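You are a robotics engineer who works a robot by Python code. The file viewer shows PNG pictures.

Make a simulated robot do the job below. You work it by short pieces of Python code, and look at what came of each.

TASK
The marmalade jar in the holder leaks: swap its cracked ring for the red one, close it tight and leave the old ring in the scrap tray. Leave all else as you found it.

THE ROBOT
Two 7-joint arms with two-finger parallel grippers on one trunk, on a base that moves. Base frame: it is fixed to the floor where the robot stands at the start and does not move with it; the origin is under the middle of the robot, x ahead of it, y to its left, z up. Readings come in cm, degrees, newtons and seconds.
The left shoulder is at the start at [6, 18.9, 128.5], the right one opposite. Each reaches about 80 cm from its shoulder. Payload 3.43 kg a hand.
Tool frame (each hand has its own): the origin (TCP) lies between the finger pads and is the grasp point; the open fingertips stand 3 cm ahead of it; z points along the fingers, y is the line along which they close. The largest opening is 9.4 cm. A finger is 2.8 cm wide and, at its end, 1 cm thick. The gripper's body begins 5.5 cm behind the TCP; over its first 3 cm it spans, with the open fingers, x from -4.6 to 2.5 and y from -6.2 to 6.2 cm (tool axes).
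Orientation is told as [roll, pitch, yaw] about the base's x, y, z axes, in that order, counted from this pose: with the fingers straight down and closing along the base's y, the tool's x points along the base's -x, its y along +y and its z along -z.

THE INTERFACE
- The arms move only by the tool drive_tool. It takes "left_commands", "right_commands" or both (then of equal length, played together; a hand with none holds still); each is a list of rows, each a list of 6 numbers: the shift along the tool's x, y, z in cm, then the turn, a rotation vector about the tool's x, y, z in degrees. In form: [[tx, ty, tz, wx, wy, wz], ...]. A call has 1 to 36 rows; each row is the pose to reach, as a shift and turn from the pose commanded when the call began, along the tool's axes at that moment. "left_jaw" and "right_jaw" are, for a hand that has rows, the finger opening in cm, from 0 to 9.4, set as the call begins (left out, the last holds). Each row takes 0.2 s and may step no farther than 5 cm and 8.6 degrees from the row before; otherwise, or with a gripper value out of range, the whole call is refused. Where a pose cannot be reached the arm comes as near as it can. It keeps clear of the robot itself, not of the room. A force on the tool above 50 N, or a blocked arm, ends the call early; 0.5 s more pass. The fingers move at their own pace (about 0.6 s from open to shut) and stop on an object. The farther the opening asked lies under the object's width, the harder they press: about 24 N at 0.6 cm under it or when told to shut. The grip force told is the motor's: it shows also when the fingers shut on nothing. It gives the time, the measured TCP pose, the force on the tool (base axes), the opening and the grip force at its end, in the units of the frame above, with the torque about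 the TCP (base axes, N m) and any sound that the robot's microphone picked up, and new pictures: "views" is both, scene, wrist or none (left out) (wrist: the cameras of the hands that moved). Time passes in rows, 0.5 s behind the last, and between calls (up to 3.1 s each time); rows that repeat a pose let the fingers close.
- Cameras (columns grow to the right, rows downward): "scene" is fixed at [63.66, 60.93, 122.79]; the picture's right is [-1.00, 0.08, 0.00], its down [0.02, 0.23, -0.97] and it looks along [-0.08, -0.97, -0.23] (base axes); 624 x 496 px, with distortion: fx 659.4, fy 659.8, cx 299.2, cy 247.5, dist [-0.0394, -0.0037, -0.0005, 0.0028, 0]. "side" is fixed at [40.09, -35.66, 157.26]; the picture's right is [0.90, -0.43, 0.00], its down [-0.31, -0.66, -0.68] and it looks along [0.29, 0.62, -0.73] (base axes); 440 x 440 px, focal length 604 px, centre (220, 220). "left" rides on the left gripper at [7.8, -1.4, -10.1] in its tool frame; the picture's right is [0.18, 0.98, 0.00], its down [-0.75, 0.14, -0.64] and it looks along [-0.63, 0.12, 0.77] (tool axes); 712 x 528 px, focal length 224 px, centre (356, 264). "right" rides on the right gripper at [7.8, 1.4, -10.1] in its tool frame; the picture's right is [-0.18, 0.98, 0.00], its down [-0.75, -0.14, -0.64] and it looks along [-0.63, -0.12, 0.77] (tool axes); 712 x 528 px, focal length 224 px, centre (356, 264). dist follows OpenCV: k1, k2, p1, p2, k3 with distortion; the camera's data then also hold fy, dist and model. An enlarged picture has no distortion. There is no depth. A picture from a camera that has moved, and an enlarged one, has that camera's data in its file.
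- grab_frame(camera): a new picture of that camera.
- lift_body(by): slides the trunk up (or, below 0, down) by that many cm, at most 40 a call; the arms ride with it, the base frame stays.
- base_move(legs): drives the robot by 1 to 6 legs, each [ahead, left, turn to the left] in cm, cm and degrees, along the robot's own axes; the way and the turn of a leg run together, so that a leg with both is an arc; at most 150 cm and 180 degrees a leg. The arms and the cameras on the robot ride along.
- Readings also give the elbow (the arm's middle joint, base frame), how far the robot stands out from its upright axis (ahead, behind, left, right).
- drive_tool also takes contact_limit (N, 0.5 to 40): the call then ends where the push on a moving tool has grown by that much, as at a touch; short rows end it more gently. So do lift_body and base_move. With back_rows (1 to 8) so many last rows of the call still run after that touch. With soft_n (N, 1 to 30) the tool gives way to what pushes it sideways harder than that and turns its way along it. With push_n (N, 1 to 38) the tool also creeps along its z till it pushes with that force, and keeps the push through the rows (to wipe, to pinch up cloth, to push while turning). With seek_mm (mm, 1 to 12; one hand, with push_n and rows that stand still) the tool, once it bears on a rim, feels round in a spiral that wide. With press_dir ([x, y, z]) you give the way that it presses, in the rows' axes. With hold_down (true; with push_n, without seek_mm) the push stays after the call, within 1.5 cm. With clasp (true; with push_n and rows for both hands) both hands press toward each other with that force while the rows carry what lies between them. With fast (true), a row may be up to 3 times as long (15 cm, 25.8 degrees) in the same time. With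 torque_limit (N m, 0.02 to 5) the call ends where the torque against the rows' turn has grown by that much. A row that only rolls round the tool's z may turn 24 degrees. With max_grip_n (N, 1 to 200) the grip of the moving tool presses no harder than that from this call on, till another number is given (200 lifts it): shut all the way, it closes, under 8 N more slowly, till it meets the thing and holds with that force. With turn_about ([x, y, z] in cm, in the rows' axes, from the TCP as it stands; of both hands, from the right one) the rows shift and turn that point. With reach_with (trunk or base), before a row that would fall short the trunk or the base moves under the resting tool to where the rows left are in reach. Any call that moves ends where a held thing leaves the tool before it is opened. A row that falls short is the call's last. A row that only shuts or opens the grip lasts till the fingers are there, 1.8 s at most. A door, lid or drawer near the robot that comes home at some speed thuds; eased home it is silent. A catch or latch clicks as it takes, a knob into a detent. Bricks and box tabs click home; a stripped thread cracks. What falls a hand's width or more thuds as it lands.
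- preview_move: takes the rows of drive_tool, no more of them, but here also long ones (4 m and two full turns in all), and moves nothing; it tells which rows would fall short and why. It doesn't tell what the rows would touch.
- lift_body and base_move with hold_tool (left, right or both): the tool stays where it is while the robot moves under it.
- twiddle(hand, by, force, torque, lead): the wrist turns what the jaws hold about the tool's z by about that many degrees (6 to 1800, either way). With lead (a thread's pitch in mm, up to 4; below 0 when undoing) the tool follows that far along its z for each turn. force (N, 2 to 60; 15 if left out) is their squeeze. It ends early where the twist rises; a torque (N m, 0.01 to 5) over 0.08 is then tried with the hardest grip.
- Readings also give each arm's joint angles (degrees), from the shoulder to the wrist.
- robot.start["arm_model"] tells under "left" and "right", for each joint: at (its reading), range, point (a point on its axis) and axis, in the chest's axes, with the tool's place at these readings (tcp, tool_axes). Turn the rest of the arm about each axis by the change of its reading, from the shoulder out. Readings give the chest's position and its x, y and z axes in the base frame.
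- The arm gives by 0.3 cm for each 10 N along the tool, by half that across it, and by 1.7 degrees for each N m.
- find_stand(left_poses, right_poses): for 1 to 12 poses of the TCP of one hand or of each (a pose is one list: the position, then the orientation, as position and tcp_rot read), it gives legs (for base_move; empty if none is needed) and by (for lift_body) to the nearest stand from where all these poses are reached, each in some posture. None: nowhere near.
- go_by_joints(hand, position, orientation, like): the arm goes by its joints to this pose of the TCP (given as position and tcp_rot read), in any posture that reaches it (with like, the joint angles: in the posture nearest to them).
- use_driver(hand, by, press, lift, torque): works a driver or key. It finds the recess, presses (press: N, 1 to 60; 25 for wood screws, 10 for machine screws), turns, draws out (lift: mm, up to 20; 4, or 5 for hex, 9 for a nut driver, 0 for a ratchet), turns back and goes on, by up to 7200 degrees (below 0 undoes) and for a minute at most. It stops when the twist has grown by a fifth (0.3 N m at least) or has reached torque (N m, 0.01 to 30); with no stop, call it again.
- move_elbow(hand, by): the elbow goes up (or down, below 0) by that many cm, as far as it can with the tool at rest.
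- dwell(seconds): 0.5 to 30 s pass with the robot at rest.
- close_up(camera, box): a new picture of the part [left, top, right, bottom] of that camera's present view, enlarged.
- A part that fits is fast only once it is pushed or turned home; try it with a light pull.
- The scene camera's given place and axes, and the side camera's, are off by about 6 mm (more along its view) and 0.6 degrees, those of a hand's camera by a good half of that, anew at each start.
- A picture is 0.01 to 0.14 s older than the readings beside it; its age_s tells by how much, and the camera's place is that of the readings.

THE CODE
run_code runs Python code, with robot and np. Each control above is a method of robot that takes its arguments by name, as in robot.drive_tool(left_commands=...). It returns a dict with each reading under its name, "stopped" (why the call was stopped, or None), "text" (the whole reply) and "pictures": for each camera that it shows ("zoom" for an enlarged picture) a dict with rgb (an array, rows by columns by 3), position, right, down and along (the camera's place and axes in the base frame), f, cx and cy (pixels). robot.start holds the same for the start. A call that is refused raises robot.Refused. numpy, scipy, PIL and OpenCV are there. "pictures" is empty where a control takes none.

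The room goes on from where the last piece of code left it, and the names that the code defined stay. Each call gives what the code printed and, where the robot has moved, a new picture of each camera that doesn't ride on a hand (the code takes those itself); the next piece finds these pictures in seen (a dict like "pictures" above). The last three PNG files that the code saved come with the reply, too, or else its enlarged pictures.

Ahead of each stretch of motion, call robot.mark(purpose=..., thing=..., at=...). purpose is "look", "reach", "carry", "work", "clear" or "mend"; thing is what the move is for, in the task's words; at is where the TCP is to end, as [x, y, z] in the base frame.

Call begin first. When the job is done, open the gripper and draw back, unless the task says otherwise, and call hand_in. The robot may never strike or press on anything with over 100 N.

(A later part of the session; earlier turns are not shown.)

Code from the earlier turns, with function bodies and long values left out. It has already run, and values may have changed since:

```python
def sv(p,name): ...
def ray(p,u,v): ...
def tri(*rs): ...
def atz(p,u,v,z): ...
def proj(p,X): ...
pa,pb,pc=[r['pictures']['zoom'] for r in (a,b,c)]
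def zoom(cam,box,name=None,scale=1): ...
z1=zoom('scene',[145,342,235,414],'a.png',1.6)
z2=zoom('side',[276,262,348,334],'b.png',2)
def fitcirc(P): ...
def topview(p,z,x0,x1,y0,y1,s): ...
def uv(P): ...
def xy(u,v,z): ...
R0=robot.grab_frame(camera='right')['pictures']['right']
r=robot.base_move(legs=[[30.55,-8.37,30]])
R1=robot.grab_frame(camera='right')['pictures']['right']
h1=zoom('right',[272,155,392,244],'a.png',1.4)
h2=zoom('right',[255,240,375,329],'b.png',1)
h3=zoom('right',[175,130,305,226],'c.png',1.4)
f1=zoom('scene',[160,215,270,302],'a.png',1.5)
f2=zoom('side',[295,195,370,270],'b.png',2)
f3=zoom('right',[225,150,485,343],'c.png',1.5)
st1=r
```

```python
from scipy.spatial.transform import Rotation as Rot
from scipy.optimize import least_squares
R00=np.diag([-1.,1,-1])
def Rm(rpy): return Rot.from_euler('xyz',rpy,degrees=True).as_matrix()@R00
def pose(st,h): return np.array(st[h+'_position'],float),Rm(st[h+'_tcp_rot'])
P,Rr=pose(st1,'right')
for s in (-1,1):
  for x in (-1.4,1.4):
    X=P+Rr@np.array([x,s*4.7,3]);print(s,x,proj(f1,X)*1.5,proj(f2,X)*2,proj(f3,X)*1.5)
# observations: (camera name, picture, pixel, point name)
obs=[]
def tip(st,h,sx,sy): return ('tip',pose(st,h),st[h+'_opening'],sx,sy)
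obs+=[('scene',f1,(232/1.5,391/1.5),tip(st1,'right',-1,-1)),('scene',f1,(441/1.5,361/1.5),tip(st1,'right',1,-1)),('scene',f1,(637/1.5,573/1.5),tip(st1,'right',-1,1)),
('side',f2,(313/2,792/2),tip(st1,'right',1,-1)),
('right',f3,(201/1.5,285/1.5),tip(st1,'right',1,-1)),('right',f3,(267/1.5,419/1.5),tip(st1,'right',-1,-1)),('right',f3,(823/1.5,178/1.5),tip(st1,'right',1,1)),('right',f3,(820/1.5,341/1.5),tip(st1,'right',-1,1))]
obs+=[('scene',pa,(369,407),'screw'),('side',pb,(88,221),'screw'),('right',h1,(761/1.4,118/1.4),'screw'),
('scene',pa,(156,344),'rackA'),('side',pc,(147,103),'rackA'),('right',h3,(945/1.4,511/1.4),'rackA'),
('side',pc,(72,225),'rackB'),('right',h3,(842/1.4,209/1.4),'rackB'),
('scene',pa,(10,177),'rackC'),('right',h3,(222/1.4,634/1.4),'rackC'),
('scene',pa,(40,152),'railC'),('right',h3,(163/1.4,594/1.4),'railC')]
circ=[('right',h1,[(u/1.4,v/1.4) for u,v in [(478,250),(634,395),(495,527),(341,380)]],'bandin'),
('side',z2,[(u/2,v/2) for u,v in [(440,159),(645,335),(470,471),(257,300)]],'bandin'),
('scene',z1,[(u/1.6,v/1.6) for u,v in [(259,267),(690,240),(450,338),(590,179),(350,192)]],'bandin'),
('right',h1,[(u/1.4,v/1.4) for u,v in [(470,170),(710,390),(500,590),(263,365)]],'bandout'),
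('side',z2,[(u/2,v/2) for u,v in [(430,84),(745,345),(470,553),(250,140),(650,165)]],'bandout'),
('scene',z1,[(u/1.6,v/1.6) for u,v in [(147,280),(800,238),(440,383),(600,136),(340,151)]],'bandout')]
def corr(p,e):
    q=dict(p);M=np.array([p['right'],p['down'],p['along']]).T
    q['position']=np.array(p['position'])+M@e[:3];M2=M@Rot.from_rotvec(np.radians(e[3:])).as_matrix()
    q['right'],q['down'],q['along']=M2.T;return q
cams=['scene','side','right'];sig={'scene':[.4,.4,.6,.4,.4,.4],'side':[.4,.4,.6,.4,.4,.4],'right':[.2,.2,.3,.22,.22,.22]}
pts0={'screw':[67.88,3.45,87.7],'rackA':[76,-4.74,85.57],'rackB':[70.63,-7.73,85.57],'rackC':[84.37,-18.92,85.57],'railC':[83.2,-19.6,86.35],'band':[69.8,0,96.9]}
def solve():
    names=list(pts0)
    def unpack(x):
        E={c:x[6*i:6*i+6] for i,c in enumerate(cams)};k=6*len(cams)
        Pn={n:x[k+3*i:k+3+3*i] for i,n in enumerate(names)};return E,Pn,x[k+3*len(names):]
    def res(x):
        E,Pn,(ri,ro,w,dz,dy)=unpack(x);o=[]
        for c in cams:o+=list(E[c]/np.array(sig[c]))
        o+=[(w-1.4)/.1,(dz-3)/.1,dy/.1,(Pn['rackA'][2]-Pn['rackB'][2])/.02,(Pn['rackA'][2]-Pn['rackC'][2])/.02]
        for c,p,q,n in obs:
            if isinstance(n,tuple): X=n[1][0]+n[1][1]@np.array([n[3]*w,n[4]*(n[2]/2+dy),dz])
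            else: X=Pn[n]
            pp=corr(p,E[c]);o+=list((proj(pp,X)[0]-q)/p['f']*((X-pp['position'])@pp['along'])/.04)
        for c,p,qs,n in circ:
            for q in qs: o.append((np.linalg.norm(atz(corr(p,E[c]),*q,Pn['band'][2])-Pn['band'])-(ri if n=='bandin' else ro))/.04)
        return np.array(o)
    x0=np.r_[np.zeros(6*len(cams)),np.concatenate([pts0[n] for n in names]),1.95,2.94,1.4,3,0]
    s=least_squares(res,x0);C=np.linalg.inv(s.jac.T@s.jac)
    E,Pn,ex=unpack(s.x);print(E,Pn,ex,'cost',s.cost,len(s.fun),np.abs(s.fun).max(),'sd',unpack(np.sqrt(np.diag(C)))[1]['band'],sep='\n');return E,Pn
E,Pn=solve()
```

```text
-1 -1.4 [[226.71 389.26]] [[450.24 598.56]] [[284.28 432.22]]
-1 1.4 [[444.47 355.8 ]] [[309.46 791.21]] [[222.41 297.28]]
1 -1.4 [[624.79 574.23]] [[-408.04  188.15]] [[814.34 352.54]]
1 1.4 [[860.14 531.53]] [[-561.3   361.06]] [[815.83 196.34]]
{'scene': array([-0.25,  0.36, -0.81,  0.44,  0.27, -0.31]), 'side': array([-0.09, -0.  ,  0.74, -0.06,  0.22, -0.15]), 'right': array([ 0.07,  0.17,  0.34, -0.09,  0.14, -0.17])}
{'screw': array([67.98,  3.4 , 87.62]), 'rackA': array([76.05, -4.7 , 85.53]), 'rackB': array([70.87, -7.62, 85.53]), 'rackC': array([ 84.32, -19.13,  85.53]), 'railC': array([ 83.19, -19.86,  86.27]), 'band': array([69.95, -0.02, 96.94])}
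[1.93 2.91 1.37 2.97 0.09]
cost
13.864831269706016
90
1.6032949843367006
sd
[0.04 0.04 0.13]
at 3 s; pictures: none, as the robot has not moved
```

```python
from scipy.interpolate import BSpline
from scipy.spatial.transform import Slerp
ST=st1
def plan(h,pts,rpy,v=3.2,w=7.5,rot_span=(0,1),st=None,nmin=3):
    """smooth path (quadratic B-spline over the control points pts) as drive_tool rows"""
    P0,R0_=pose(st or ST,h);C=np.vstack([P0]+[np.array(p,float) for p in pts]);k=min(2,len(C)-1)
    t=np.r_[np.zeros(k),np.linspace(0,1,len(C)-k+1),np.ones(k)];Q=BSpline(t,C,k)(np.linspace(0,1,600))
    s=np.r_[0,np.cumsum(np.linalg.norm(np.diff(Q,axis=0),axis=1))]+np.linspace(0,1e-6,600)
    rv=np.zeros(3) if rpy is None else np.degrees(Rot.from_matrix(R0_.T@Rm(rpy)).as_rotvec())
    fr=np.clip((s/s[-1]-rot_span[0])/(rot_span[1]-rot_span[0]),0,1)
    cost=np.r_[0,np.cumsum(np.maximum(np.diff(s)/v,np.diff(fr)*np.linalg.norm(rv)/w))]
    n=max(nmin,int(np.ceil(cost[-1]+1.6)));sp=np.ones(n);sp[0]=sp[-1]=.4
    if n>4: sp[1]=sp[-2]=.8
    c=np.cumsum(sp)/sp.sum()*cost[-1];rows=[]
    for ci in c:
        p=np.array([np.interp(ci,cost,Q[:,j]) for j in range(3)]);rows.append([float(x) for x in np.r_[R0_.T@(p-P0),rv*np.interp(ci,cost,fr)]])
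    return rows
def show(r,h):
    print('t',r['time'],'stopped',r['stopped'],*[f"{k}={r[h+'_'+k]}" for k in ('position','tcp_rot','ft_force','moment','opening','grasp_force','joint angles')])
    for l in r['text'].splitlines():
        if not l.startswith(('left_','right_','time','trunk','robot x','stands','chest')): print('  >',l)
def go(h,pts,rpy=None,jaw=None,v=3.2,w=7.5,rot_span=(0,1),hold=0,nmin=3,**kw):
    global ST
    rows=plan(h,pts,rpy,v,w,rot_span,nmin=nmin);rows+=[rows[-1]]*hold
    a={h+'_commands':rows}
    if jaw is not None:a[h+'_jaw']=jaw
    ST=robot.drive_tool(**a,**kw);show(ST,h);return ST
def grip(h,jaw,n=1,**kw):
    global ST
    ST=robot.drive_tool(**{h+'_commands':[[0]*6]*n,h+'_jaw':jaw},**kw);show(ST,h);return ST
def Z(cam,box,name=None,scale=1):
    p=zoom(cam,box,name,scale);return p
def boxat(cam,X,half):
    p=robot.grab_frame(camera=cam)['pictures'][cam];q=proj(corr(p,E[cam]) if cam in E else p,X)[0];H,W=p['rgb'].shape[:2]
    hw=half;hh=half*H/W;x0=np.clip(q[0]-hw,0,W-2*hw);y0=np.clip(q[1]-hh,0,H-2*hh)
    return [int(x0),int(y0),int(x0+2*hw),int(y0+2*hh)]
J=np.array([69.95,-0.02])
zc=corr(z1,E['scene'])
def zfront(p,u,v,c,rad):
    o,d=ray(p,u,v);oc=o[:2]-c;A=d[:2]@d[:2];B=oc@d[:2];t=(-B-np.sqrt(B*B-A*(oc@oc-rad*rad)))/A;return (o+t*d)[2]
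print('band bottom',zfront(zc,450/1.6,635/1.6,J,2.93),'collar top',zfront(zc,450/1.6,735/1.6,J,3.0),'knob bottom',zfront(zc,465/1.6,275/1.6,J,.95),'knob top',zfront(zc,465/1.6,175/1.6,J,.95),'lid top',zfront(zc,465/1.6,312/1.6,J,.7))
robot.mark(purpose='reach',thing='screw band of the marmalade jar',at=[69.95,-0.02,98.05])
go('right',[[*J,105],[*J,98.05]],[0,0,30],jaw=7.6,v=2.5)
g1=zoom('right',boxat('right',[*J,96.9],110),'a.png',1.4)
g2=zoom('scene',[140,330,250,417],'b.png',1.4);st2=ST
```

```text
band bottom 94.58460128988239 collar top 93.67044434978035 knob bottom 97.11507206963529 knob top 98.06675328341412 lid top 96.65464028799795
t 5.2 stopped None position=[69.87, -0.04, 98.02] tcp_rot=[0.1, 0.1, 30.2] ft_force=[-0.1, -0.4, 0.1] moment=[-0.01, -0.03, -0.01] opening=7.6 grasp_force=0.1 joint angles=[1.4, 24.3, 44.1, 109.1, -0.2, 2.6, -1.1]
  > right joints allow a turn about the tool's z of: [330.0, -330.0]
at 5 s; pictures: scene, side, a.png, b.png
```

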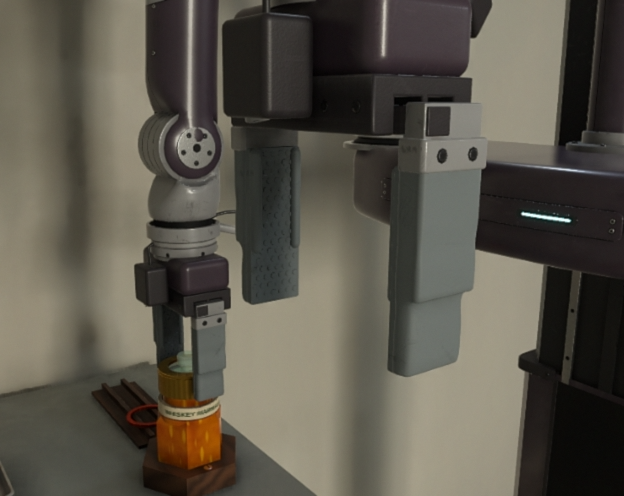

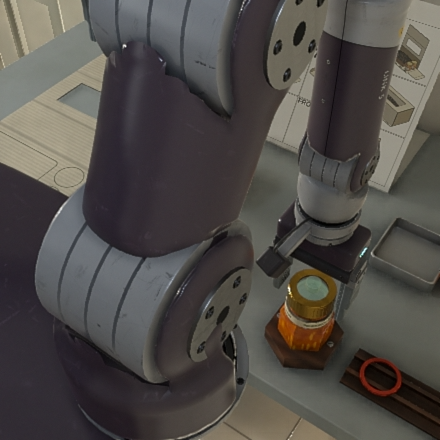

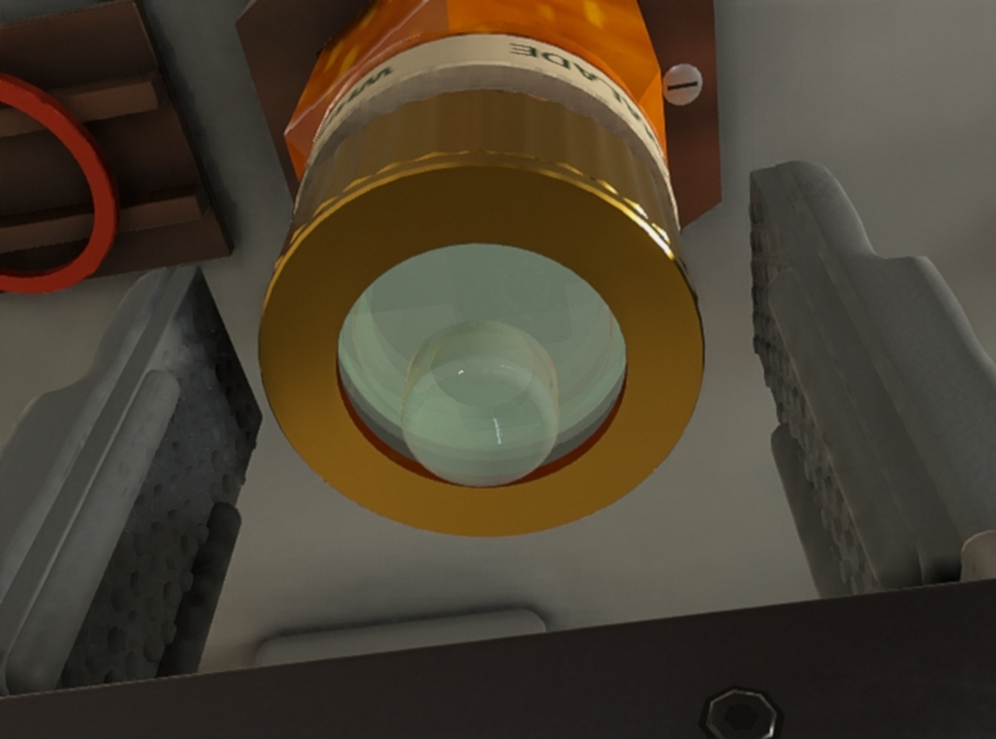

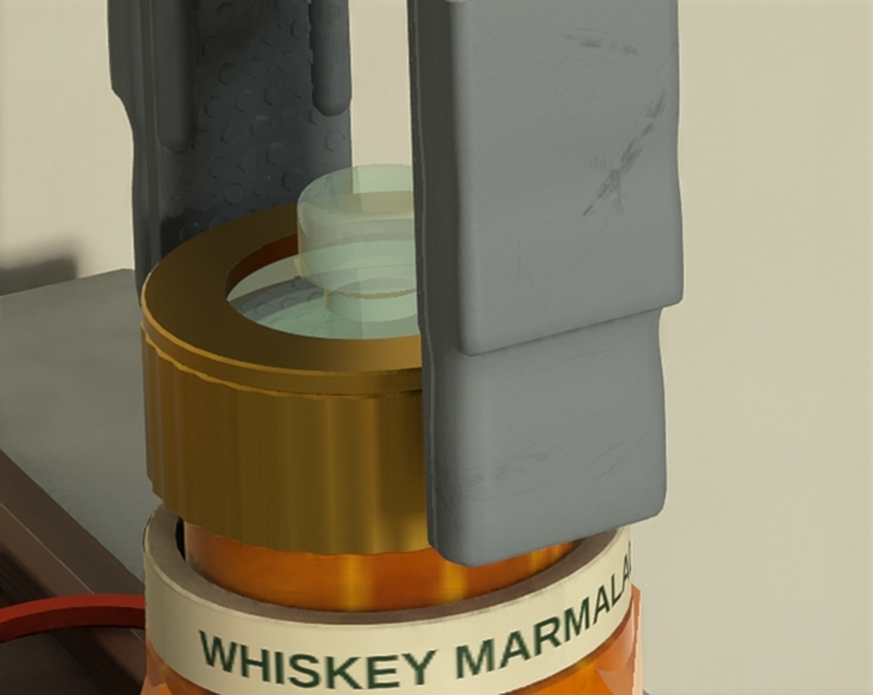

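```python
s=1.4
obs+=[('right',g1,(198/s,266/s),tip(st2,'right',1,-1)),('right',g1,(263/s,417/s),tip(st2,'right',-1,-1)),('right',g1,(751/s,171/s),tip(st2,'right',1,1)),('right',g1,(753/s,347/s),tip(st2,'right',-1,1)),
('scene',g2,(429/s,544/s),tip(st2,'right',-1,1)),('right',g1,(683/s,85/s),'screw'),('right',g1,(231/s,255/s),'rackA')]
circ+=[('right',g1,[(u/s,v/s) for u,v in [(480,243),(628,360),(337,355),(400,461),(575,455)]],'bandin'),('right',g1,[(u/s,v/s) for u,v in [(480,166),(701,355),(490,536),(261,345)]],'bandout')]
E,Pn=solve()
```

```text
{'scene': array([ 0.  ,  0.57, -1.42,  0.59,  0.13, -0.13]), 'side': array([-0.52, -0.22, -0.02, -0.27,  0.49, -0.33]), 'right': array([ 0.4 ,  0.05,  0.15, -0.33, -0.52, -0.37])}
{'screw': array([68.07,  3.3 , 87.33]), 'rackA': array([76.25, -4.92, 85.27]), 'rackB': array([70.97, -7.86, 85.27]), 'rackC': array([ 84.69, -19.69,  85.26]), 'railC': array([ 83.56, -20.45,  85.99]), 'band': array([70.  , -0.08, 96.8 ])}
[1.95 2.95 1.39 2.98 0.13]
cost
94.44034869306965
113
4.5222345196668385
sd
[0.02 0.02 0.1 ]
at 5 s; pictures: none, as the robot has not moved
```

```python
np.set_printoptions(precision=3)
for st,ps in ((robot.start,[R0]),(st1,[R1,h1,h3,f3]),(st2,[g1])):
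    P,Rr=pose(st,'right')
    for p in ps: print(Rr.T@(p['position']-P),Rr.T@p['right'],Rr.T@p['along'],p['f'],p['cx'],p['cy'])
for c,p,q,n in obs:
    X=n[1][0]+n[1][1]@np.array([n[3]*1.39,n[4]*(n[2]/2+.13),2.98]) if isinstance(n,tuple) else Pn[n]
    pp=corr(p,E[c]);print(c,n[3:] if isinstance(n,tuple) else n,(proj(pp,X)[0]-q)/p['f']*((X-pp['position'])@pp['along']))
for c,p,qs,n in circ: print(c,n,fitcirc([atz(corr(p,E[c]),*q,Pn['band'][2]) for q in qs]),fitcirc([atz(p,*q,96.9) for q in qs]))
print(ST['text'])
```

```text
[  7.72    1.527 -10.077] [-0.183  0.983 -0.   ] [-0.631 -0.117  0.766] 223.7 356.0 264.0
[  7.758   1.688 -10.114] [-0.182  0.983  0.002] [-0.632 -0.119  0.766] 223.7 356.0 264.0
[  7.758   1.688 -10.114] [-0.182  0.983  0.002] [-0.632 -0.119  0.766] 1327.1 498.4 646.7
[  7.758   1.688 -10.114] [-0.182  0.983  0.002] [-0.632 -0.119  0.766] 1225.1 991.3 735.0
[  7.758   1.688 -10.114] [-0.182  0.983  0.002] [-0.632 -0.119  0.766] 612.0 358.7 311.9
[  7.605   1.414 -10.114] [-0.182  0.983  0.002] [-0.63  -0.118  0.767] 720.2 362.4 341.3
scene (-1, -1) [-0.025 -0.015]
scene (1, -1) [ 0.002 -0.025]
scene (-1, 1) [-0.056 -0.04 ]
side (1, -1) [0.013 0.003]
right (1, -1) [-0.064  0.045]
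right (-1, -1) [-0.092  0.079]
right (1, 1) [-0.152  0.101]
right (-1, 1) [-0.141  0.04 ]
scene screw [-0.007 -0.008]
side screw [0.079 0.018]
right screw [0.003 0.004]
scene rackA [-0.041  0.003]
side rackA [0.028 0.035]
right rackA [ 0.005 -0.014]
side rackB [-0.011 -0.011]
right rackB [-0.017  0.003]
scene rackC [ 0.001 -0.054]
right rackC [0.021 0.001]
scene railC [-0.006 -0.005]
right railC [ 0.003 -0.007]
right (1, -1) [ 0.097 -0.091]
right (-1, -1) [ 0.098 -0.061]
right (1, 1) [ 0.131 -0.064]
right (-1, 1) [ 0.183 -0.095]
scene (-1, 1) [0.043 0.021]
right screw [ 0.074 -0.041]
right rackA [ 0.047 -0.035]
right bandin (array([69.941, -0.022]), np.float64(1.954), np.float64(0.005)) (array([69.678, -0.235]), np.float64(1.94), np.float64(0.003))
side bandin (array([70.011, -0.079]), np.float64(1.961), np.float64(0.002)) (array([69.841,  0.028]), np.float64(1.957), np.float64(0.003))
scene bandin (array([70.023, -0.086]), np.float64(1.961), np.float64(0.024)) (array([69.991, -0.21 ]), np.float64(1.904), np.float64(0.028))
right bandout (array([69.95 , -0.025]), np.float64(2.965), np.float64(0.004)) (array([69.685, -0.236]), np.float64(2.945), np.float64(0.006))
side bandout (array([70.049, -0.111]), np.float64(2.928), np.float64(0.015)) (array([69.865,  0.001]), np.float64(2.926), np.float64(0.017))
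scene bandout (array([70.011, -0.084]), np.float64(2.954), np.float64(0.013)) (array([69.978, -0.199]), np.float64(2.866), np.float64(0.035))
right bandin (array([69.984, -0.101]), np.float64(1.937), np.float64(0.017)) (array([69.838, -0.425]), np.float64(1.921), np.float64(0.016))
right bandout (array([70.036, -0.093]), np.float64(2.945), np.float64(0.006)) (array([69.886, -0.419]), np.float64(2.92), np.float64(0.001))
time: 5.2
left_position: [60.21, 35.23, 116.13]
left_tcp_rot: [-0.1, 0.0, 30.2]
left_ft_force: [0.5, -0.2, 0.4]
left_moment: [0.0, 0.0, -0.02]
left_opening: 9.42
left_grasp_force: 0.0
left_joint angles: [-4.7, 22.0, 7.7, 110.4, 0.0, 39.9, 4.7]
left_elbow: [42.44, 26.79, 155.05]
right_position: [69.87, -0.04, 98.02]
right_tcp_rot: [0.1, 0.1, 30.2]
right_ft_force: [-0.1, -0.4, 0.1]
right_moment: [-0.01, -0.03, -0.01]
right_opening: 7.6
right_grasp_force: 0.1
right_joint angles: [1.4, 24.3, 44.1, 109.1, -0.2, 2.6, -1.1]
right_elbow: [65.62, -2.27, 145.52]
right joints allow a turn about the tool's z of: [330.0, -330.0]
trunk travel left (down, up): [-85.7, 13.3]
robot x, y, heading: [31.55, -0.16, 30.3]
stands out: [47.5, 25.3, 26.6, 25.6]
chest position: [31.56, 0.22, 128.35]
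chest axes: [[0.8635, 0.5044, -0.0016], [-0.5044, 0.8635, 0.0001], [0.0014, 0.0007, 1.0]]
at 5 s; pictures: none, as the robot has not moved
```

```python
r=robot.grab_frame(camera='right');print(r['text'],r.keys());print(r['pictures']['right']['position'],g1['position'])
ST=robot.dwell(seconds=0.5);show(ST,'right')
P,Rr=pose(ST,'right')
p=robot.grab_frame(camera='right')['pictures']['right'];print(p['position'],Rr.T@(p['position']-P))
P,Rr=pose(ST,'left')
p=robot.grab_frame(camera='left')['pictures']['left'];print(p['position'],Rr.T@(p['position']-P),Rr.T@p['right'],Rr.T@p['along'])
```

```text
taken dict_keys(['stopped', 'text', 'taken', 'pictures'])
[ 62.61  -2.65 108.15] [ 62.61  -2.65 108.15]
t 5.7 stopped None position=[69.86, 0.01, 98.05] tcp_rot=[0.1, 0.1, 30.2] ft_force=[0.8, 0.4, -0.1] moment=[0.01, 0.0, -0.01] opening=7.6 grasp_force=0.0 joint angles=[1.3, 24.2, 44.1, 109.1, -0.3, 2.6, -1.0]
[ 62.59  -2.6  108.18] [  7.614   1.419 -10.114]
[ 54.29  30.25 126.26] [  7.622  -1.344 -10.128] [ 0.186  0.983 -0.001] [-0.629  0.12   0.768]
at 6 s; pictures: scene, side
```

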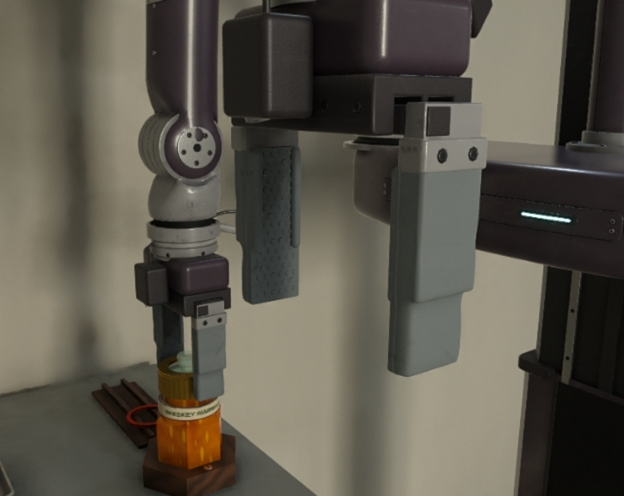

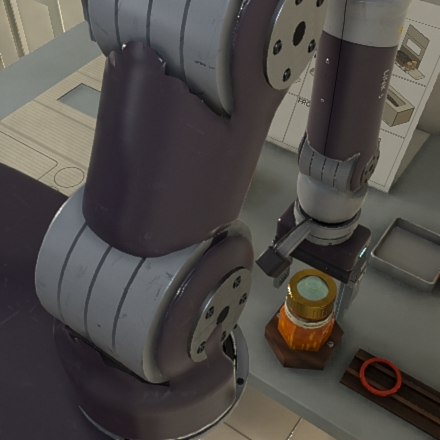

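```python
def mount(h):
    s=1 if h=='right' else -1
    al=np.array([-0.6305,-s*0.118,0.767]);al/=np.linalg.norm(al);ri=np.array([-s*0.183,0.983,0]);ri-=al*(ri@al);ri/=np.linalg.norm(ri)
    return np.array([7.78,s*1.43,-10.1]),ri,np.cross(al,ri),al
def rigid(p,st,h,off=np.zeros(3)):
    P,Rr=pose(st,h);m=mount(h);q=dict(p);q['position']=P+off+Rr@m[0];q['right'],q['down'],q['along']=[Rr@x for x in m[1:]];return q
states={'1':(st1,'right'),'2':(st2,'right')}
pst={id(h1):'1',id(h3):'1',id(f3):'1',id(g1):'2'}
def keyof(n):
    for k,(st,h) in states.items():
        if np.allclose(pose(st,h)[0],n[1][0]): return k
def solve():
    names=list(pts0);sk=list(states)
    def unpack(x):
        E={c:x[6*i:6*i+6] for i,c in enumerate(cams)};k=6*len(cams)
        Pn={n:x[k+3*i:k+3+3*i] for i,n in enumerate(names+sk)};return E,Pn,x[k+3*len(names+sk):]
    def res(x):
        E,Pn,(ri,ro,w,dz,dy)=unpack(x);o=[]
        def cam(c,p):
            if c in('left','right'): k=pst[id(p)];p=rigid(p,*states[k],Pn[k])
            return corr(p,E[c])
        for c in cams:o+=list(E[c]/np.array(sig[c]))
        for k in sk:o+=list(Pn[k]/.1)
        o+=[(w-1.4)/.1,(dz-3)/.1,dy/.1,(Pn['rackA'][2]-Pn['rackB'][2])/.02,(Pn['rackA'][2]-Pn['rackC'][2])/.02]
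        for c,p,q,n in obs:
            if isinstance(n,tuple): X=Pn[keyof(n)]+n[1][0]+n[1][1]@np.array([n[3]*w,n[4]*(n[2]/2+dy),dz])
            else: X=Pn[n]
            pp=cam(c,p);o+=list((proj(pp,X)[0]-q)/p['f']*((X-pp['position'])@pp['along'])/.04)
        for c,p,qs,n in circ:
            for q in qs: o.append((np.linalg.norm(atz(cam(c,p),*q,Pn['band'][2])-Pn['band'])-(ri if n=='bandin' else ro))/.04)
        return np.array(o)
    x0=np.r_[np.zeros(6*len(cams)),np.concatenate([pts0[n] for n in names]),np.zeros(3*len(sk)),1.95,2.94,1.4,3,0]
    s=least_squares(res,x0);C=np.linalg.inv(s.jac.T@s.jac)
    E,Pn,ex=unpack(s.x);print(E,Pn,ex,('cost',s.cost,len(s.fun),np.abs(s.fun).max(),'sd',unpack(np.sqrt(np.diag(C)))[1]['band']),sep='\n');return E,Pn
E,Pn=solve()
P,Rr=pose(st2,'right');print('band in tool',Rr.T@(Pn['band']-P-Pn['2']))
for k,p in(('1',h1),('2',g1)): print(p['position']-rigid(p,*states[k])['position'])
```

```text
{'scene': array([-0.29 ,  0.356, -1.02 ,  0.402,  0.349, -0.342]), 'side': array([-0.058,  0.037,  0.622, -0.076,  0.179, -0.117]), 'right': array([ 0.311,  0.175,  0.281, -0.117,  0.206, -0.252])}
{'screw': array([67.95 ,  3.391, 87.481]), 'rackA': array([76.04 , -4.725, 85.394]), 'rackB': array([70.84 , -7.659, 85.391]), 'rackC': array([ 84.317, -19.173,  85.388]), 'railC': array([ 83.187, -19.907,  86.13 ]), 'band': array([69.927, -0.04 , 96.841]), '1': array([-0.017, -0.038, -0.045]), '2': array([-0.004, -0.004,  0.075])}
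[1.935 2.922 1.378 2.975 0.094]
('cost', np.float64(19.352119330113613), 119, np.float64(1.7000227077668533), 'sd', array([0.074, 0.073, 0.122]))
band in tool [-0.057 -0.03   1.254]
[-0.111  0.234  0.014]
[0.159 0.074 0.014]
at 6 s; pictures: none, as the robot has not moved
```

```python
J=np.array([69.93,-0.04])
robot.mark(purpose='work',thing='screw band of the marmalade jar',at=[69.9,-0.03,98.6])
ST=robot.twiddle(hand='right',by=-900,force=20,torque=2.5,lead=-3);show(ST,'right')
g1b=zoom('right',[246,158,466,321],'a.png',1.4)
g2b=zoom('scene',[140,330,250,417],'b.png',1.4);st3=ST
```

```text
t 31.6 stopped it has come off its thread and is still held position=[69.93, 0.06, 99.37] tcp_rot=[0.4, 0.2, -19.3] ft_force=[0.2, 0.0, 0.0] moment=[-0.01, 0.01, 0.01] opening=5.89 grasp_force=18.2 joint angles=[1.7, 28.8, 32.8, 117.4, -153.8, -0.9, -158.4]
  > fingers rolled: -850.0
  > strokes: 5
  > stopped: it has come off its thread and is still held
at 32 s; pictures: scene, side, a.png, b.png
```

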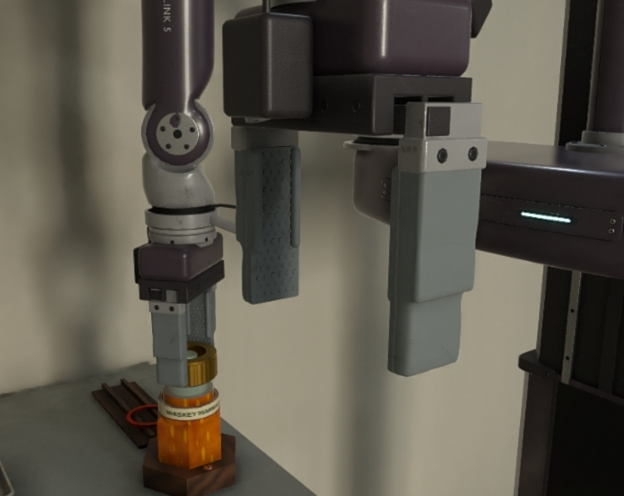

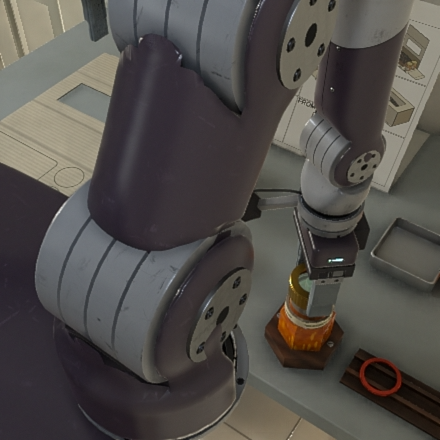

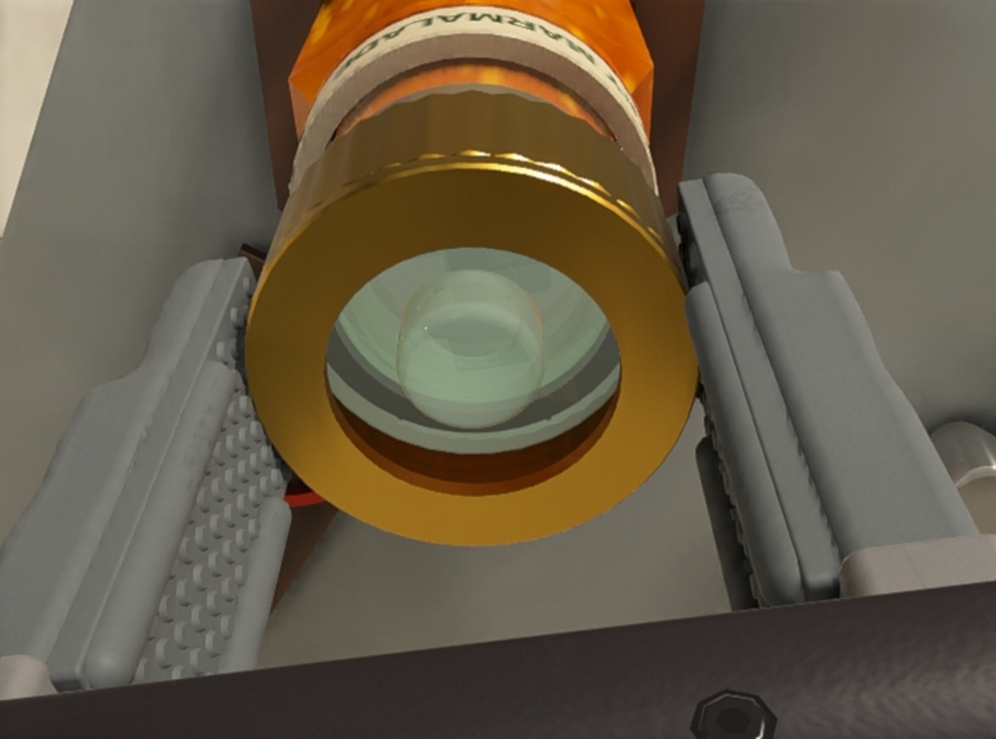

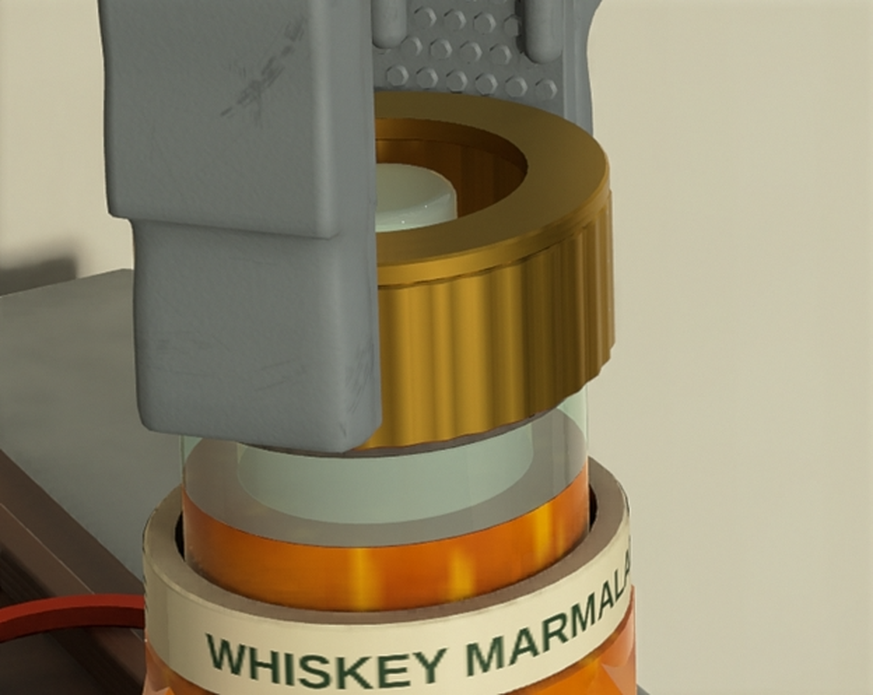

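```python
def plan(h,pts,rpy,v=3.2,w=7.5,rot_span=(0,1),st=None,nmin=3):
    """smooth path (quadratic B-spline over the control points pts) as drive_tool rows; yaw is not wrapped"""
    st=st or ST;P0,R0_=pose(st,h);C=np.vstack([P0]+[np.array(p,float) for p in pts]);k=min(2,len(C)-1)
    t=np.r_[np.zeros(k),np.linspace(0,1,len(C)-k+1),np.ones(k)];Q=BSpline(t,C,k)(np.linspace(0,1,600))
    s=np.r_[0,np.cumsum(np.linalg.norm(np.diff(Q,axis=0),axis=1))]+np.linspace(0,1e-6,600)
    e0=np.array(st[h+'_tcp_rot'],float);de=np.zeros(3) if rpy is None else np.array(rpy)-e0
    fr=np.clip((s/s[-1]-rot_span[0])/(rot_span[1]-rot_span[0]),0,1)
    cost=np.r_[0,np.cumsum(np.maximum(np.diff(s)/v,np.diff(fr)*np.linalg.norm(de)/w))]
    n=max(nmin,int(np.ceil(cost[-1]+1.6)));sp=np.ones(n);sp[0]=sp[-1]=.4
    if n>4: sp[1]=sp[-2]=.8
    c=np.cumsum(sp)/sp.sum()*cost[-1];rows=[];plan.path=[]
    for ci in c:
        p=np.array([np.interp(ci,cost,Q[:,j]) for j in range(3)]);e=e0+de*np.interp(ci,cost,fr);plan.path.append(np.r_[uv(p),e[2]])
        rows.append([float(x) for x in np.r_[R0_.T@(p-P0),np.degrees(Rot.from_matrix(R0_.T@Rm(e)).as_rotvec())]])
    return rows
gc=corr(g2b,E['scene']);print('band bottom',zfront(gc,400/1.4,447/1.4,J,2.93),'top',zfront(gc,400/1.4,258/1.4,J,2.93))
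def hc(p,st=None,h='right'): return corr(rigid(p,st or ST,h),E[h])
def circ3(p,qs,rad,s=1):
    f=lambda x:[np.linalg.norm(atz(p,u/s,v/s,x[2])-x)-rad for u,v in qs]
    r=least_squares(f,atz(p,*(np.mean(qs,0)/s),p['position'][2]-12));return r.x,np.abs(r.fun).max().round(3)
X,_=circ3(hc(g1b),[(475,247),(622,368),(470,496),(326,365)],1.935,1.4);P,Rr=pose(ST,'right');print(X,_,Rr.T@(X-P))
B=xy(70.3,-46,0)[:2]
rows=plan('right',[[*J,105],[*B,105],[*B,89.2]],[0,0,-240],v=3,w=8.2,rot_span=(0.09,0.75))
print(len(rows));print(np.array(plan.path).round(1))
print(robot.preview_move(right_commands=rows)['text'])
```

```text
band bottom 95.8520107639104 top 98.29391006821893
[69.89   0.103 98.408] 0.009 [0.049 0.021 0.962]
32
[[  60.6  -35.   100.6  -19.3]
 [  61.   -35.4  102.2  -21.8]
 [  61.2  -35.7  102.8  -29.9]
 [  61.6  -36.1  103.3  -38.1]
 [  61.9  -36.5  103.8  -46.3]
 [  62.4  -37.   104.1  -54.4]
 [  62.8  -37.5  104.4  -62.6]
 [  63.3  -38.   104.6  -70.8]
 [  63.7  -38.6  104.8  -78.9]
 [  64.2  -39.1  104.9  -87.1]
 [  64.7  -39.7  105.   -95.3]
 [  65.2  -40.2  105.  -103.4]
 [  65.7  -40.8  105.  -111.6]
 [  66.1  -41.3  104.9 -119.8]
 [  66.6  -41.8  104.7 -128. ]
 [  67.1  -42.3  104.5 -136.1]
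 [  67.5  -42.8  104.1 -144.3]
 [  67.9  -43.2  103.7 -152.5]
 [  68.2  -43.6  103.1 -160.6]
 [  68.5  -44.   102.6 -168.8]
 [  68.8  -44.3  102.  -177. ]
 [  69.   -44.5  101.3 -185.1]
 [  69.2  -44.8  100.7 -193.3]
 [  69.4  -45.   100.  -201.5]
 [  69.5  -45.1   99.3 -209.6]
 [  69.7  -45.3   98.6 -217.8]
 [  69.8  -45.4   97.9 -226. ]
 [  69.9  -45.5   97.2 -234.1]
 [  70.   -45.7   95.8 -240. ]
 [  70.2  -45.9   92.8 -240. ]
 [  70.3  -46.    90.4 -240. ]
 [  70.3  -46.    89.2 -240. ]]
right hand would fall short: row 4, 5, 6, 7, 8, 9, 10, 11, 12, 13, 14, 15, 16, 17, 18, 19, 20, 21, 22, 23, 24, 25, 26, 27, 28, 29, 30, 31, 32 (row 4: joint 5 at its end (1 is at the shoulder); short by 0.4 cm and 3.0 degrees; another posture of the arm reaches the last pose; with reach_with the robot looks for a place from which the rows are in reach)
at 32 s; pictures: scene, side
```

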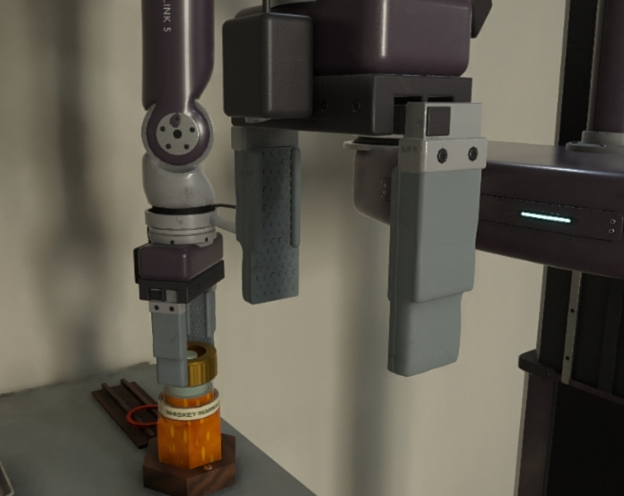

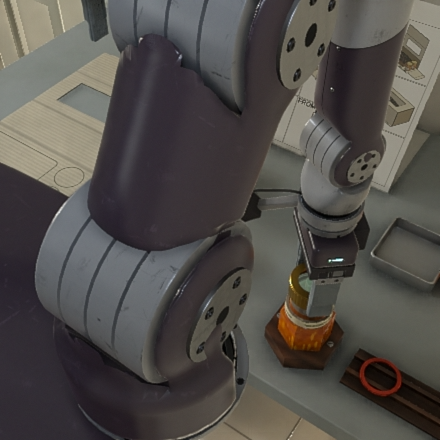

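```python
def fk(h,q,st=None):
    st=st or ST;m=robot.start['arm_model'][h];T=np.eye(4)
    for a,p,q0,qq in zip(m['axis'],m['point'],m['at'],q):
        a=np.array(a)/np.linalg.norm(a);Rj=Rot.from_rotvec(a*np.radians(qq-q0)).as_matrix();A=np.eye(4);A[:3,:3]=Rj;A[:3,3]=np.array(p)-Rj@p;T=T@A
    Cc=np.array(st['chest axes']).T
    return np.array(st['chest position'])+Cc@(T[:3,:3]@m['tcp']+T[:3,3]),Cc@T[:3,:3]@np.array(m['tool_axes']).T
def ik(h,P,rpy,q0):
    def f(q):
        p,R=fk(h,q);return np.r_[p-P,np.degrees(Rot.from_matrix(R.T@Rm(rpy)).as_rotvec()),(q-q0)*1e-3]
    return least_squares(f,np.array(q0,float)).x
q=np.array(ST['right_joint angles']);print(fk('right',q)[0])
P=np.array(ST['right_position'])
for dz in (3,4,5,6):
  for dy in (0,-20):
    rows=plan('right',[P+[0,0,dz]],[0,0,-19.3+dy],v=1.6);print(dz,dy,len(rows),robot.preview_move(right_commands=rows)['text'])
q1=ik('right',np.r_[B,99],[0,0,120],[-15,38,30,100,0,12,-105]);print(q1)
for t in np.linspace(0,1,11):
    p,R=fk('right',q+(q1-q)*t);print(uv(p),np.degrees(np.arccos(-R[2,2])))
```

```text
[69.994  0.031 99.304]
3 0 4 every row is in reach
3 -20 5 every row is in reach
4 0 5 every row is in reach
4 -20 5 every row is in reach
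5 0 5 every row is in reach
5 -20 5 every row is in reach
6 0 6 right hand would fall short: row 6 (row 6: joint 5 at its end (1 is at the shoulder); short by 0.7 cm and 1.0 degrees; another posture of the arm reaches the last pose; with reach_with the robot looks for a place from which the rows are in reach)
6 -20 6 every row is in reach
[  17.681   40.365   25.674   94.038   -0.004   19.906 -107.395]
[ 60.632 -34.97   99.304] 0.4231161045932458
[ 63.063 -36.279  99.215] 3.846348760103871
[ 65.122 -37.974  99.215] 7.09917238172254
[ 66.701 -39.885  99.265] 9.719570634269012
[ 67.77  -41.814  99.32 ] 11.531834255677614
[ 68.377 -43.565  99.343] 12.391289417042412
[ 68.647 -44.969  99.31 ] 12.188186776550634
[ 68.761 -45.914  99.219] 10.852959166271251
[ 68.935 -46.359  99.098] 8.359073835157233
[ 69.386 -46.346  98.999] 4.722265391819651
code17:19: RuntimeWarning: invalid value encountered in arccos
  p,R=fk('right',q+(q1-q)*t);print(uv(p),np.degrees(np.arccos(-R[2,2])))
[ 70.3 -46.   99. ] nan
at 32 s; pictures: scene, side
```

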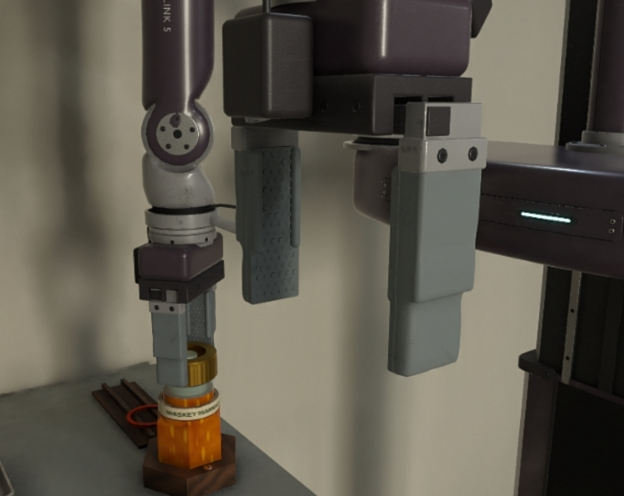

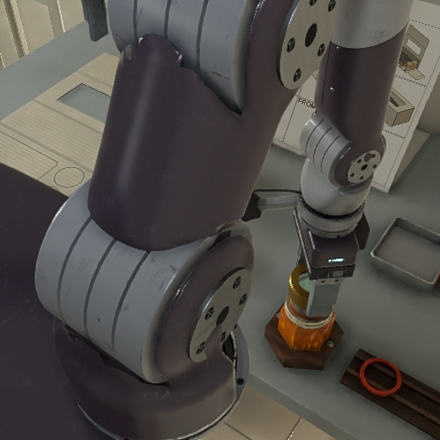

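```python
robot.mark(purpose='carry',thing='screw band of the marmalade jar',at=[float(B[0]),float(B[1]),88.5])
go('right',[[69.93,0.0,104.5]],[0,0,-39],v=1.6,rot_span=(.4,1))
q=np.array(ST['right_joint angles'])
q1=ik('right',np.r_[B,100],[0,0,120],[17,36,32,90,0,20,-107]);print(q1)
for t in np.linspace(0,1,11):
    p,R=fk('right',q+(q1-q)*t);print(uv(p),np.degrees(np.arccos(min(1,-R[2,2]))))
g2c=zoom('scene',[140,335,244,418],'b.png',1.6)
g3c=zoom('side',[276,262,350,336],'c.png',2)
```

```text
t 33.3 stopped None position=[69.81, -0.26, 104.35] tcp_rot=[0.9, 0.4, -39.0] ft_force=[0.2, -0.2, -1.1] moment=[0.04, 0.0, 0.0] opening=5.88 grasp_force=23.5 joint angles=[2.0, 40.1, -5.9, 143.2, -158.9, -2.1, -133.9]
  > right joints allow a turn about the tool's z of: [0.0, 0.0]
[  17.517   35.887   31.594   90.218   -0.003   22.279 -107.232]
[ 60.173 -35.05  104.434] 0.9770585000089342
[ 63.085 -36.287 104.051] 4.829893391489895
[ 65.566 -38.027 103.747] 8.493036743357145
[ 67.464 -40.072 103.472] 11.456881411057326
[ 68.714 -42.182 103.172] 13.502817315401183
[ 69.36  -44.107 102.799] 14.45471337277116
[ 69.537 -45.628 102.324] 14.180597245186508
[ 69.46  -46.591 101.751] 12.599252452696547
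[ 69.391 -46.931 101.117] 9.683689963001822
[ 69.595 -46.687 100.498] 5.459449020786027
[ 70.3 -46.  100. ] 0.0
at 33 s; pictures: scene, side, b.png, c.png
```

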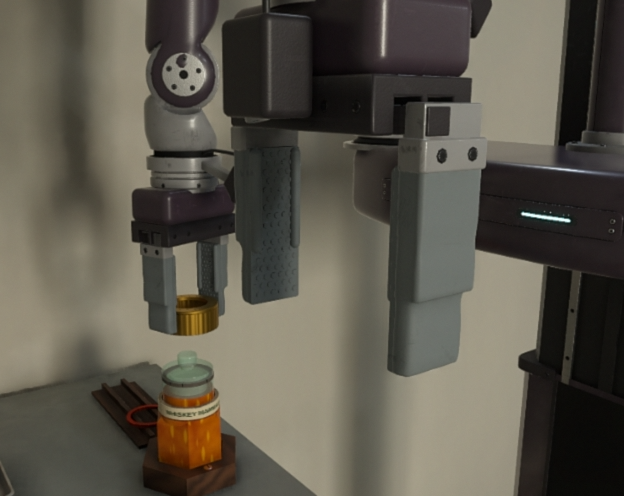

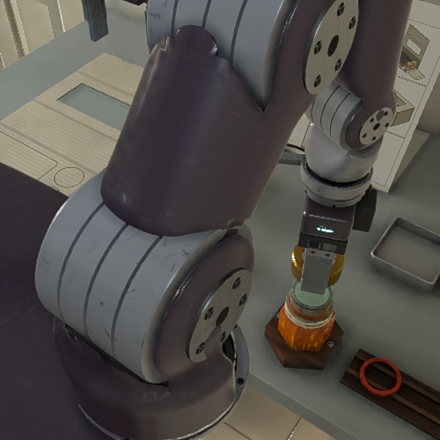

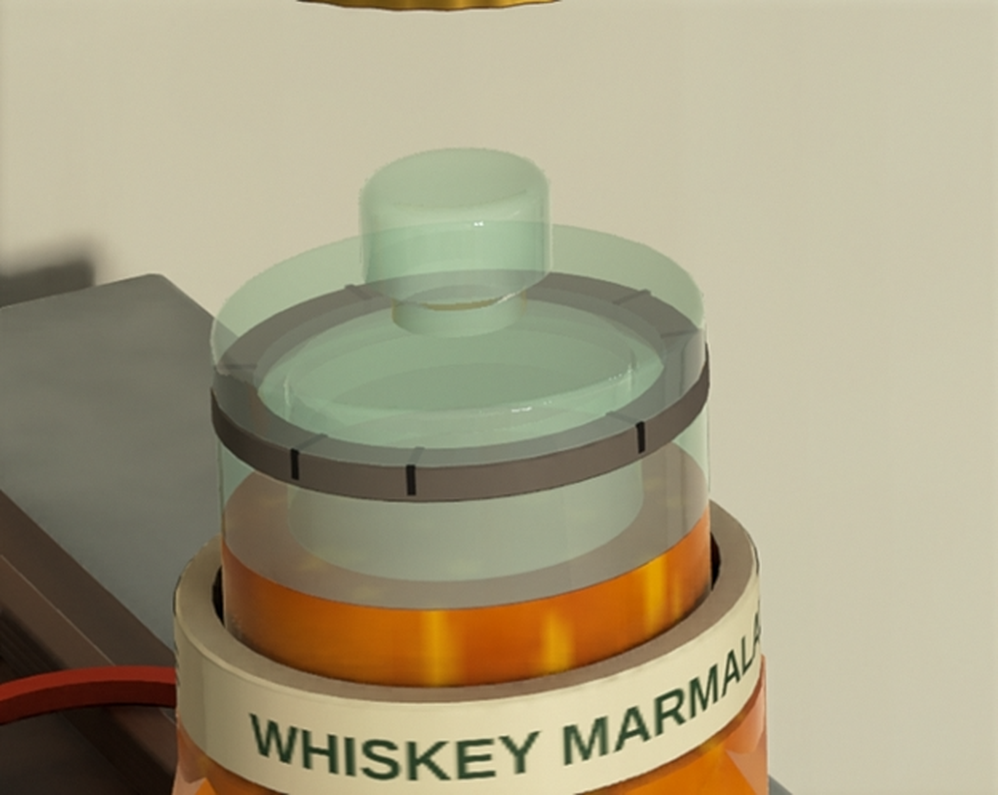

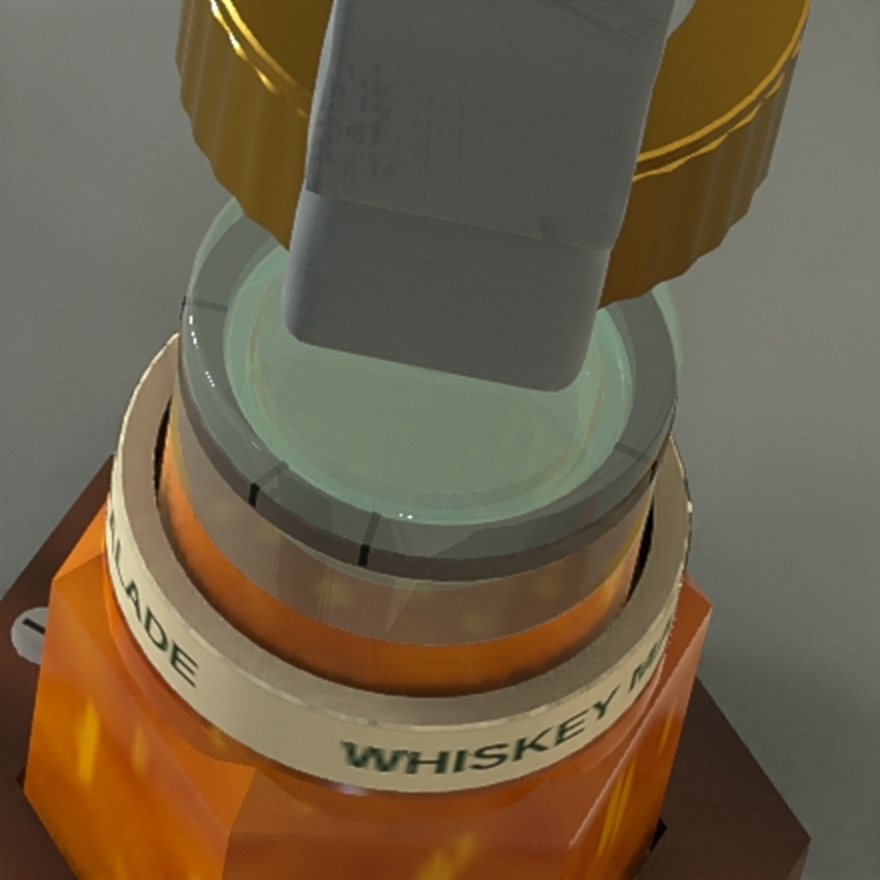

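```python
ST=robot.go_by_joints(hand='right',position=[float(B[0]),float(B[1]),100.0],orientation=[0,0,120],like=[float(x) for x in q1]);show(ST,'right')
k1=robot.grab_frame(camera='right')['pictures']['right'];sv(k1,'a.png');st4=ST
print(ST['chest position'],ST['left_position'])
```

```text
Traceback (most recent call last):
  File "code19", line 2, in <module>
    ST=robot.go_by_joints(hand='right',position=[float(B[0]),float(B[1]),100.0],orientation=[0,0,120],like=[float(x) for x in q1]);show(ST,'right')
Refused: it found no way there; nothing moved
at 33 s; pictures: scene, side
```

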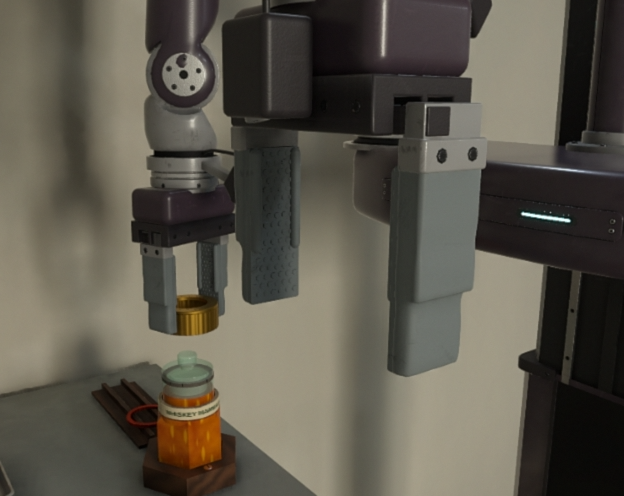

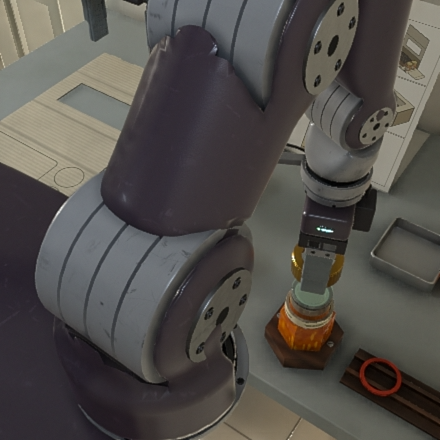

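```python
def jrows(h,q1,n,st=None):
    st=st or ST;q=np.array(st[h+'_joint angles']);P0,R0_=pose(st,h);p0,_=fk(h,q);rows=[]
    sp=np.ones(n);sp[0]=sp[-1]=.5
    for t in np.cumsum(sp)/sp.sum():
        p,R=fk(h,q+(q1-q)*t);p=p+(P0-p0)*(1-t)
        rows.append([float(x) for x in np.r_[R0_.T@(p-P0),np.degrees(Rot.from_matrix(R0_.T@R).as_rotvec())]])
    return rows
for z,seed in ((100,[17,36,32,90,0,20,-107]),(96,[17,40,35,90,0,15,-107]),(93,[17,45,35,90,0,10,-107])):
    qq=ik('right',np.r_[B,z],[0,0,120],seed);rows=jrows('right',qq,26);print(z,qq,robot.preview_move(right_commands=rows)['text'])
rows=plan('right',[[*B,104],[*B,92]],[0,0,-240],v=3,w=8.2);print(len(rows),robot.preview_move(right_commands=rows)['text'])
```

```text
100 [  17.517   35.887   31.594   90.218   -0.003   22.279 -107.232] right hand would fall short: row 2, 3, 4, 23 (row 2: joint 4, 5 at its end (1 is at the shoulder); short by 1.0 cm and 5.0 degrees; another posture of the arm reaches the last pose; with reach_with the robot looks for a place from which the rows are in reach)
96 [  17.518   42.111   32.776   86.552   -0.003   18.538 -107.232] right hand would fall short: row 1, 2, 3, 4, 5, 23, 24, 25, 26 (row 1: joint 5 at its end (1 is at the shoulder); short by 0.8 cm and 4.0 degrees; another posture of the arm reaches the last pose; with reach_with the robot looks for a place from which the rows are in reach)
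93 [  17.518   48.066   31.394   84.693   -0.003   15.825 -107.232] right hand would fall short: row 1, 2, 3, 4, 5, 23, 24, 25, 26 (row 1: joint 5 at its end (1 is at the shoulder); short by 0.7 cm and 4.0 degrees; another posture of the arm reaches the last pose; with reach_with the robot looks for a place from which the rows are in reach)
27 right hand would fall short: row 2, 3, 4, 5, 6, 7, 8, 9, 10, 11, 12, 13, 14, 15, 16, 17, 18, 19, 20, 21, 22, 23, 24, 25, 26, 27 (row 2: joint 4, 5 at its end (1 is at the shoulder); short by 0.8 cm and 6.0 degrees; another posture of the arm reaches the last pose; with reach_with the robot looks for a place from which the rows are in reach)
at 33 s; pictures: scene, side
```

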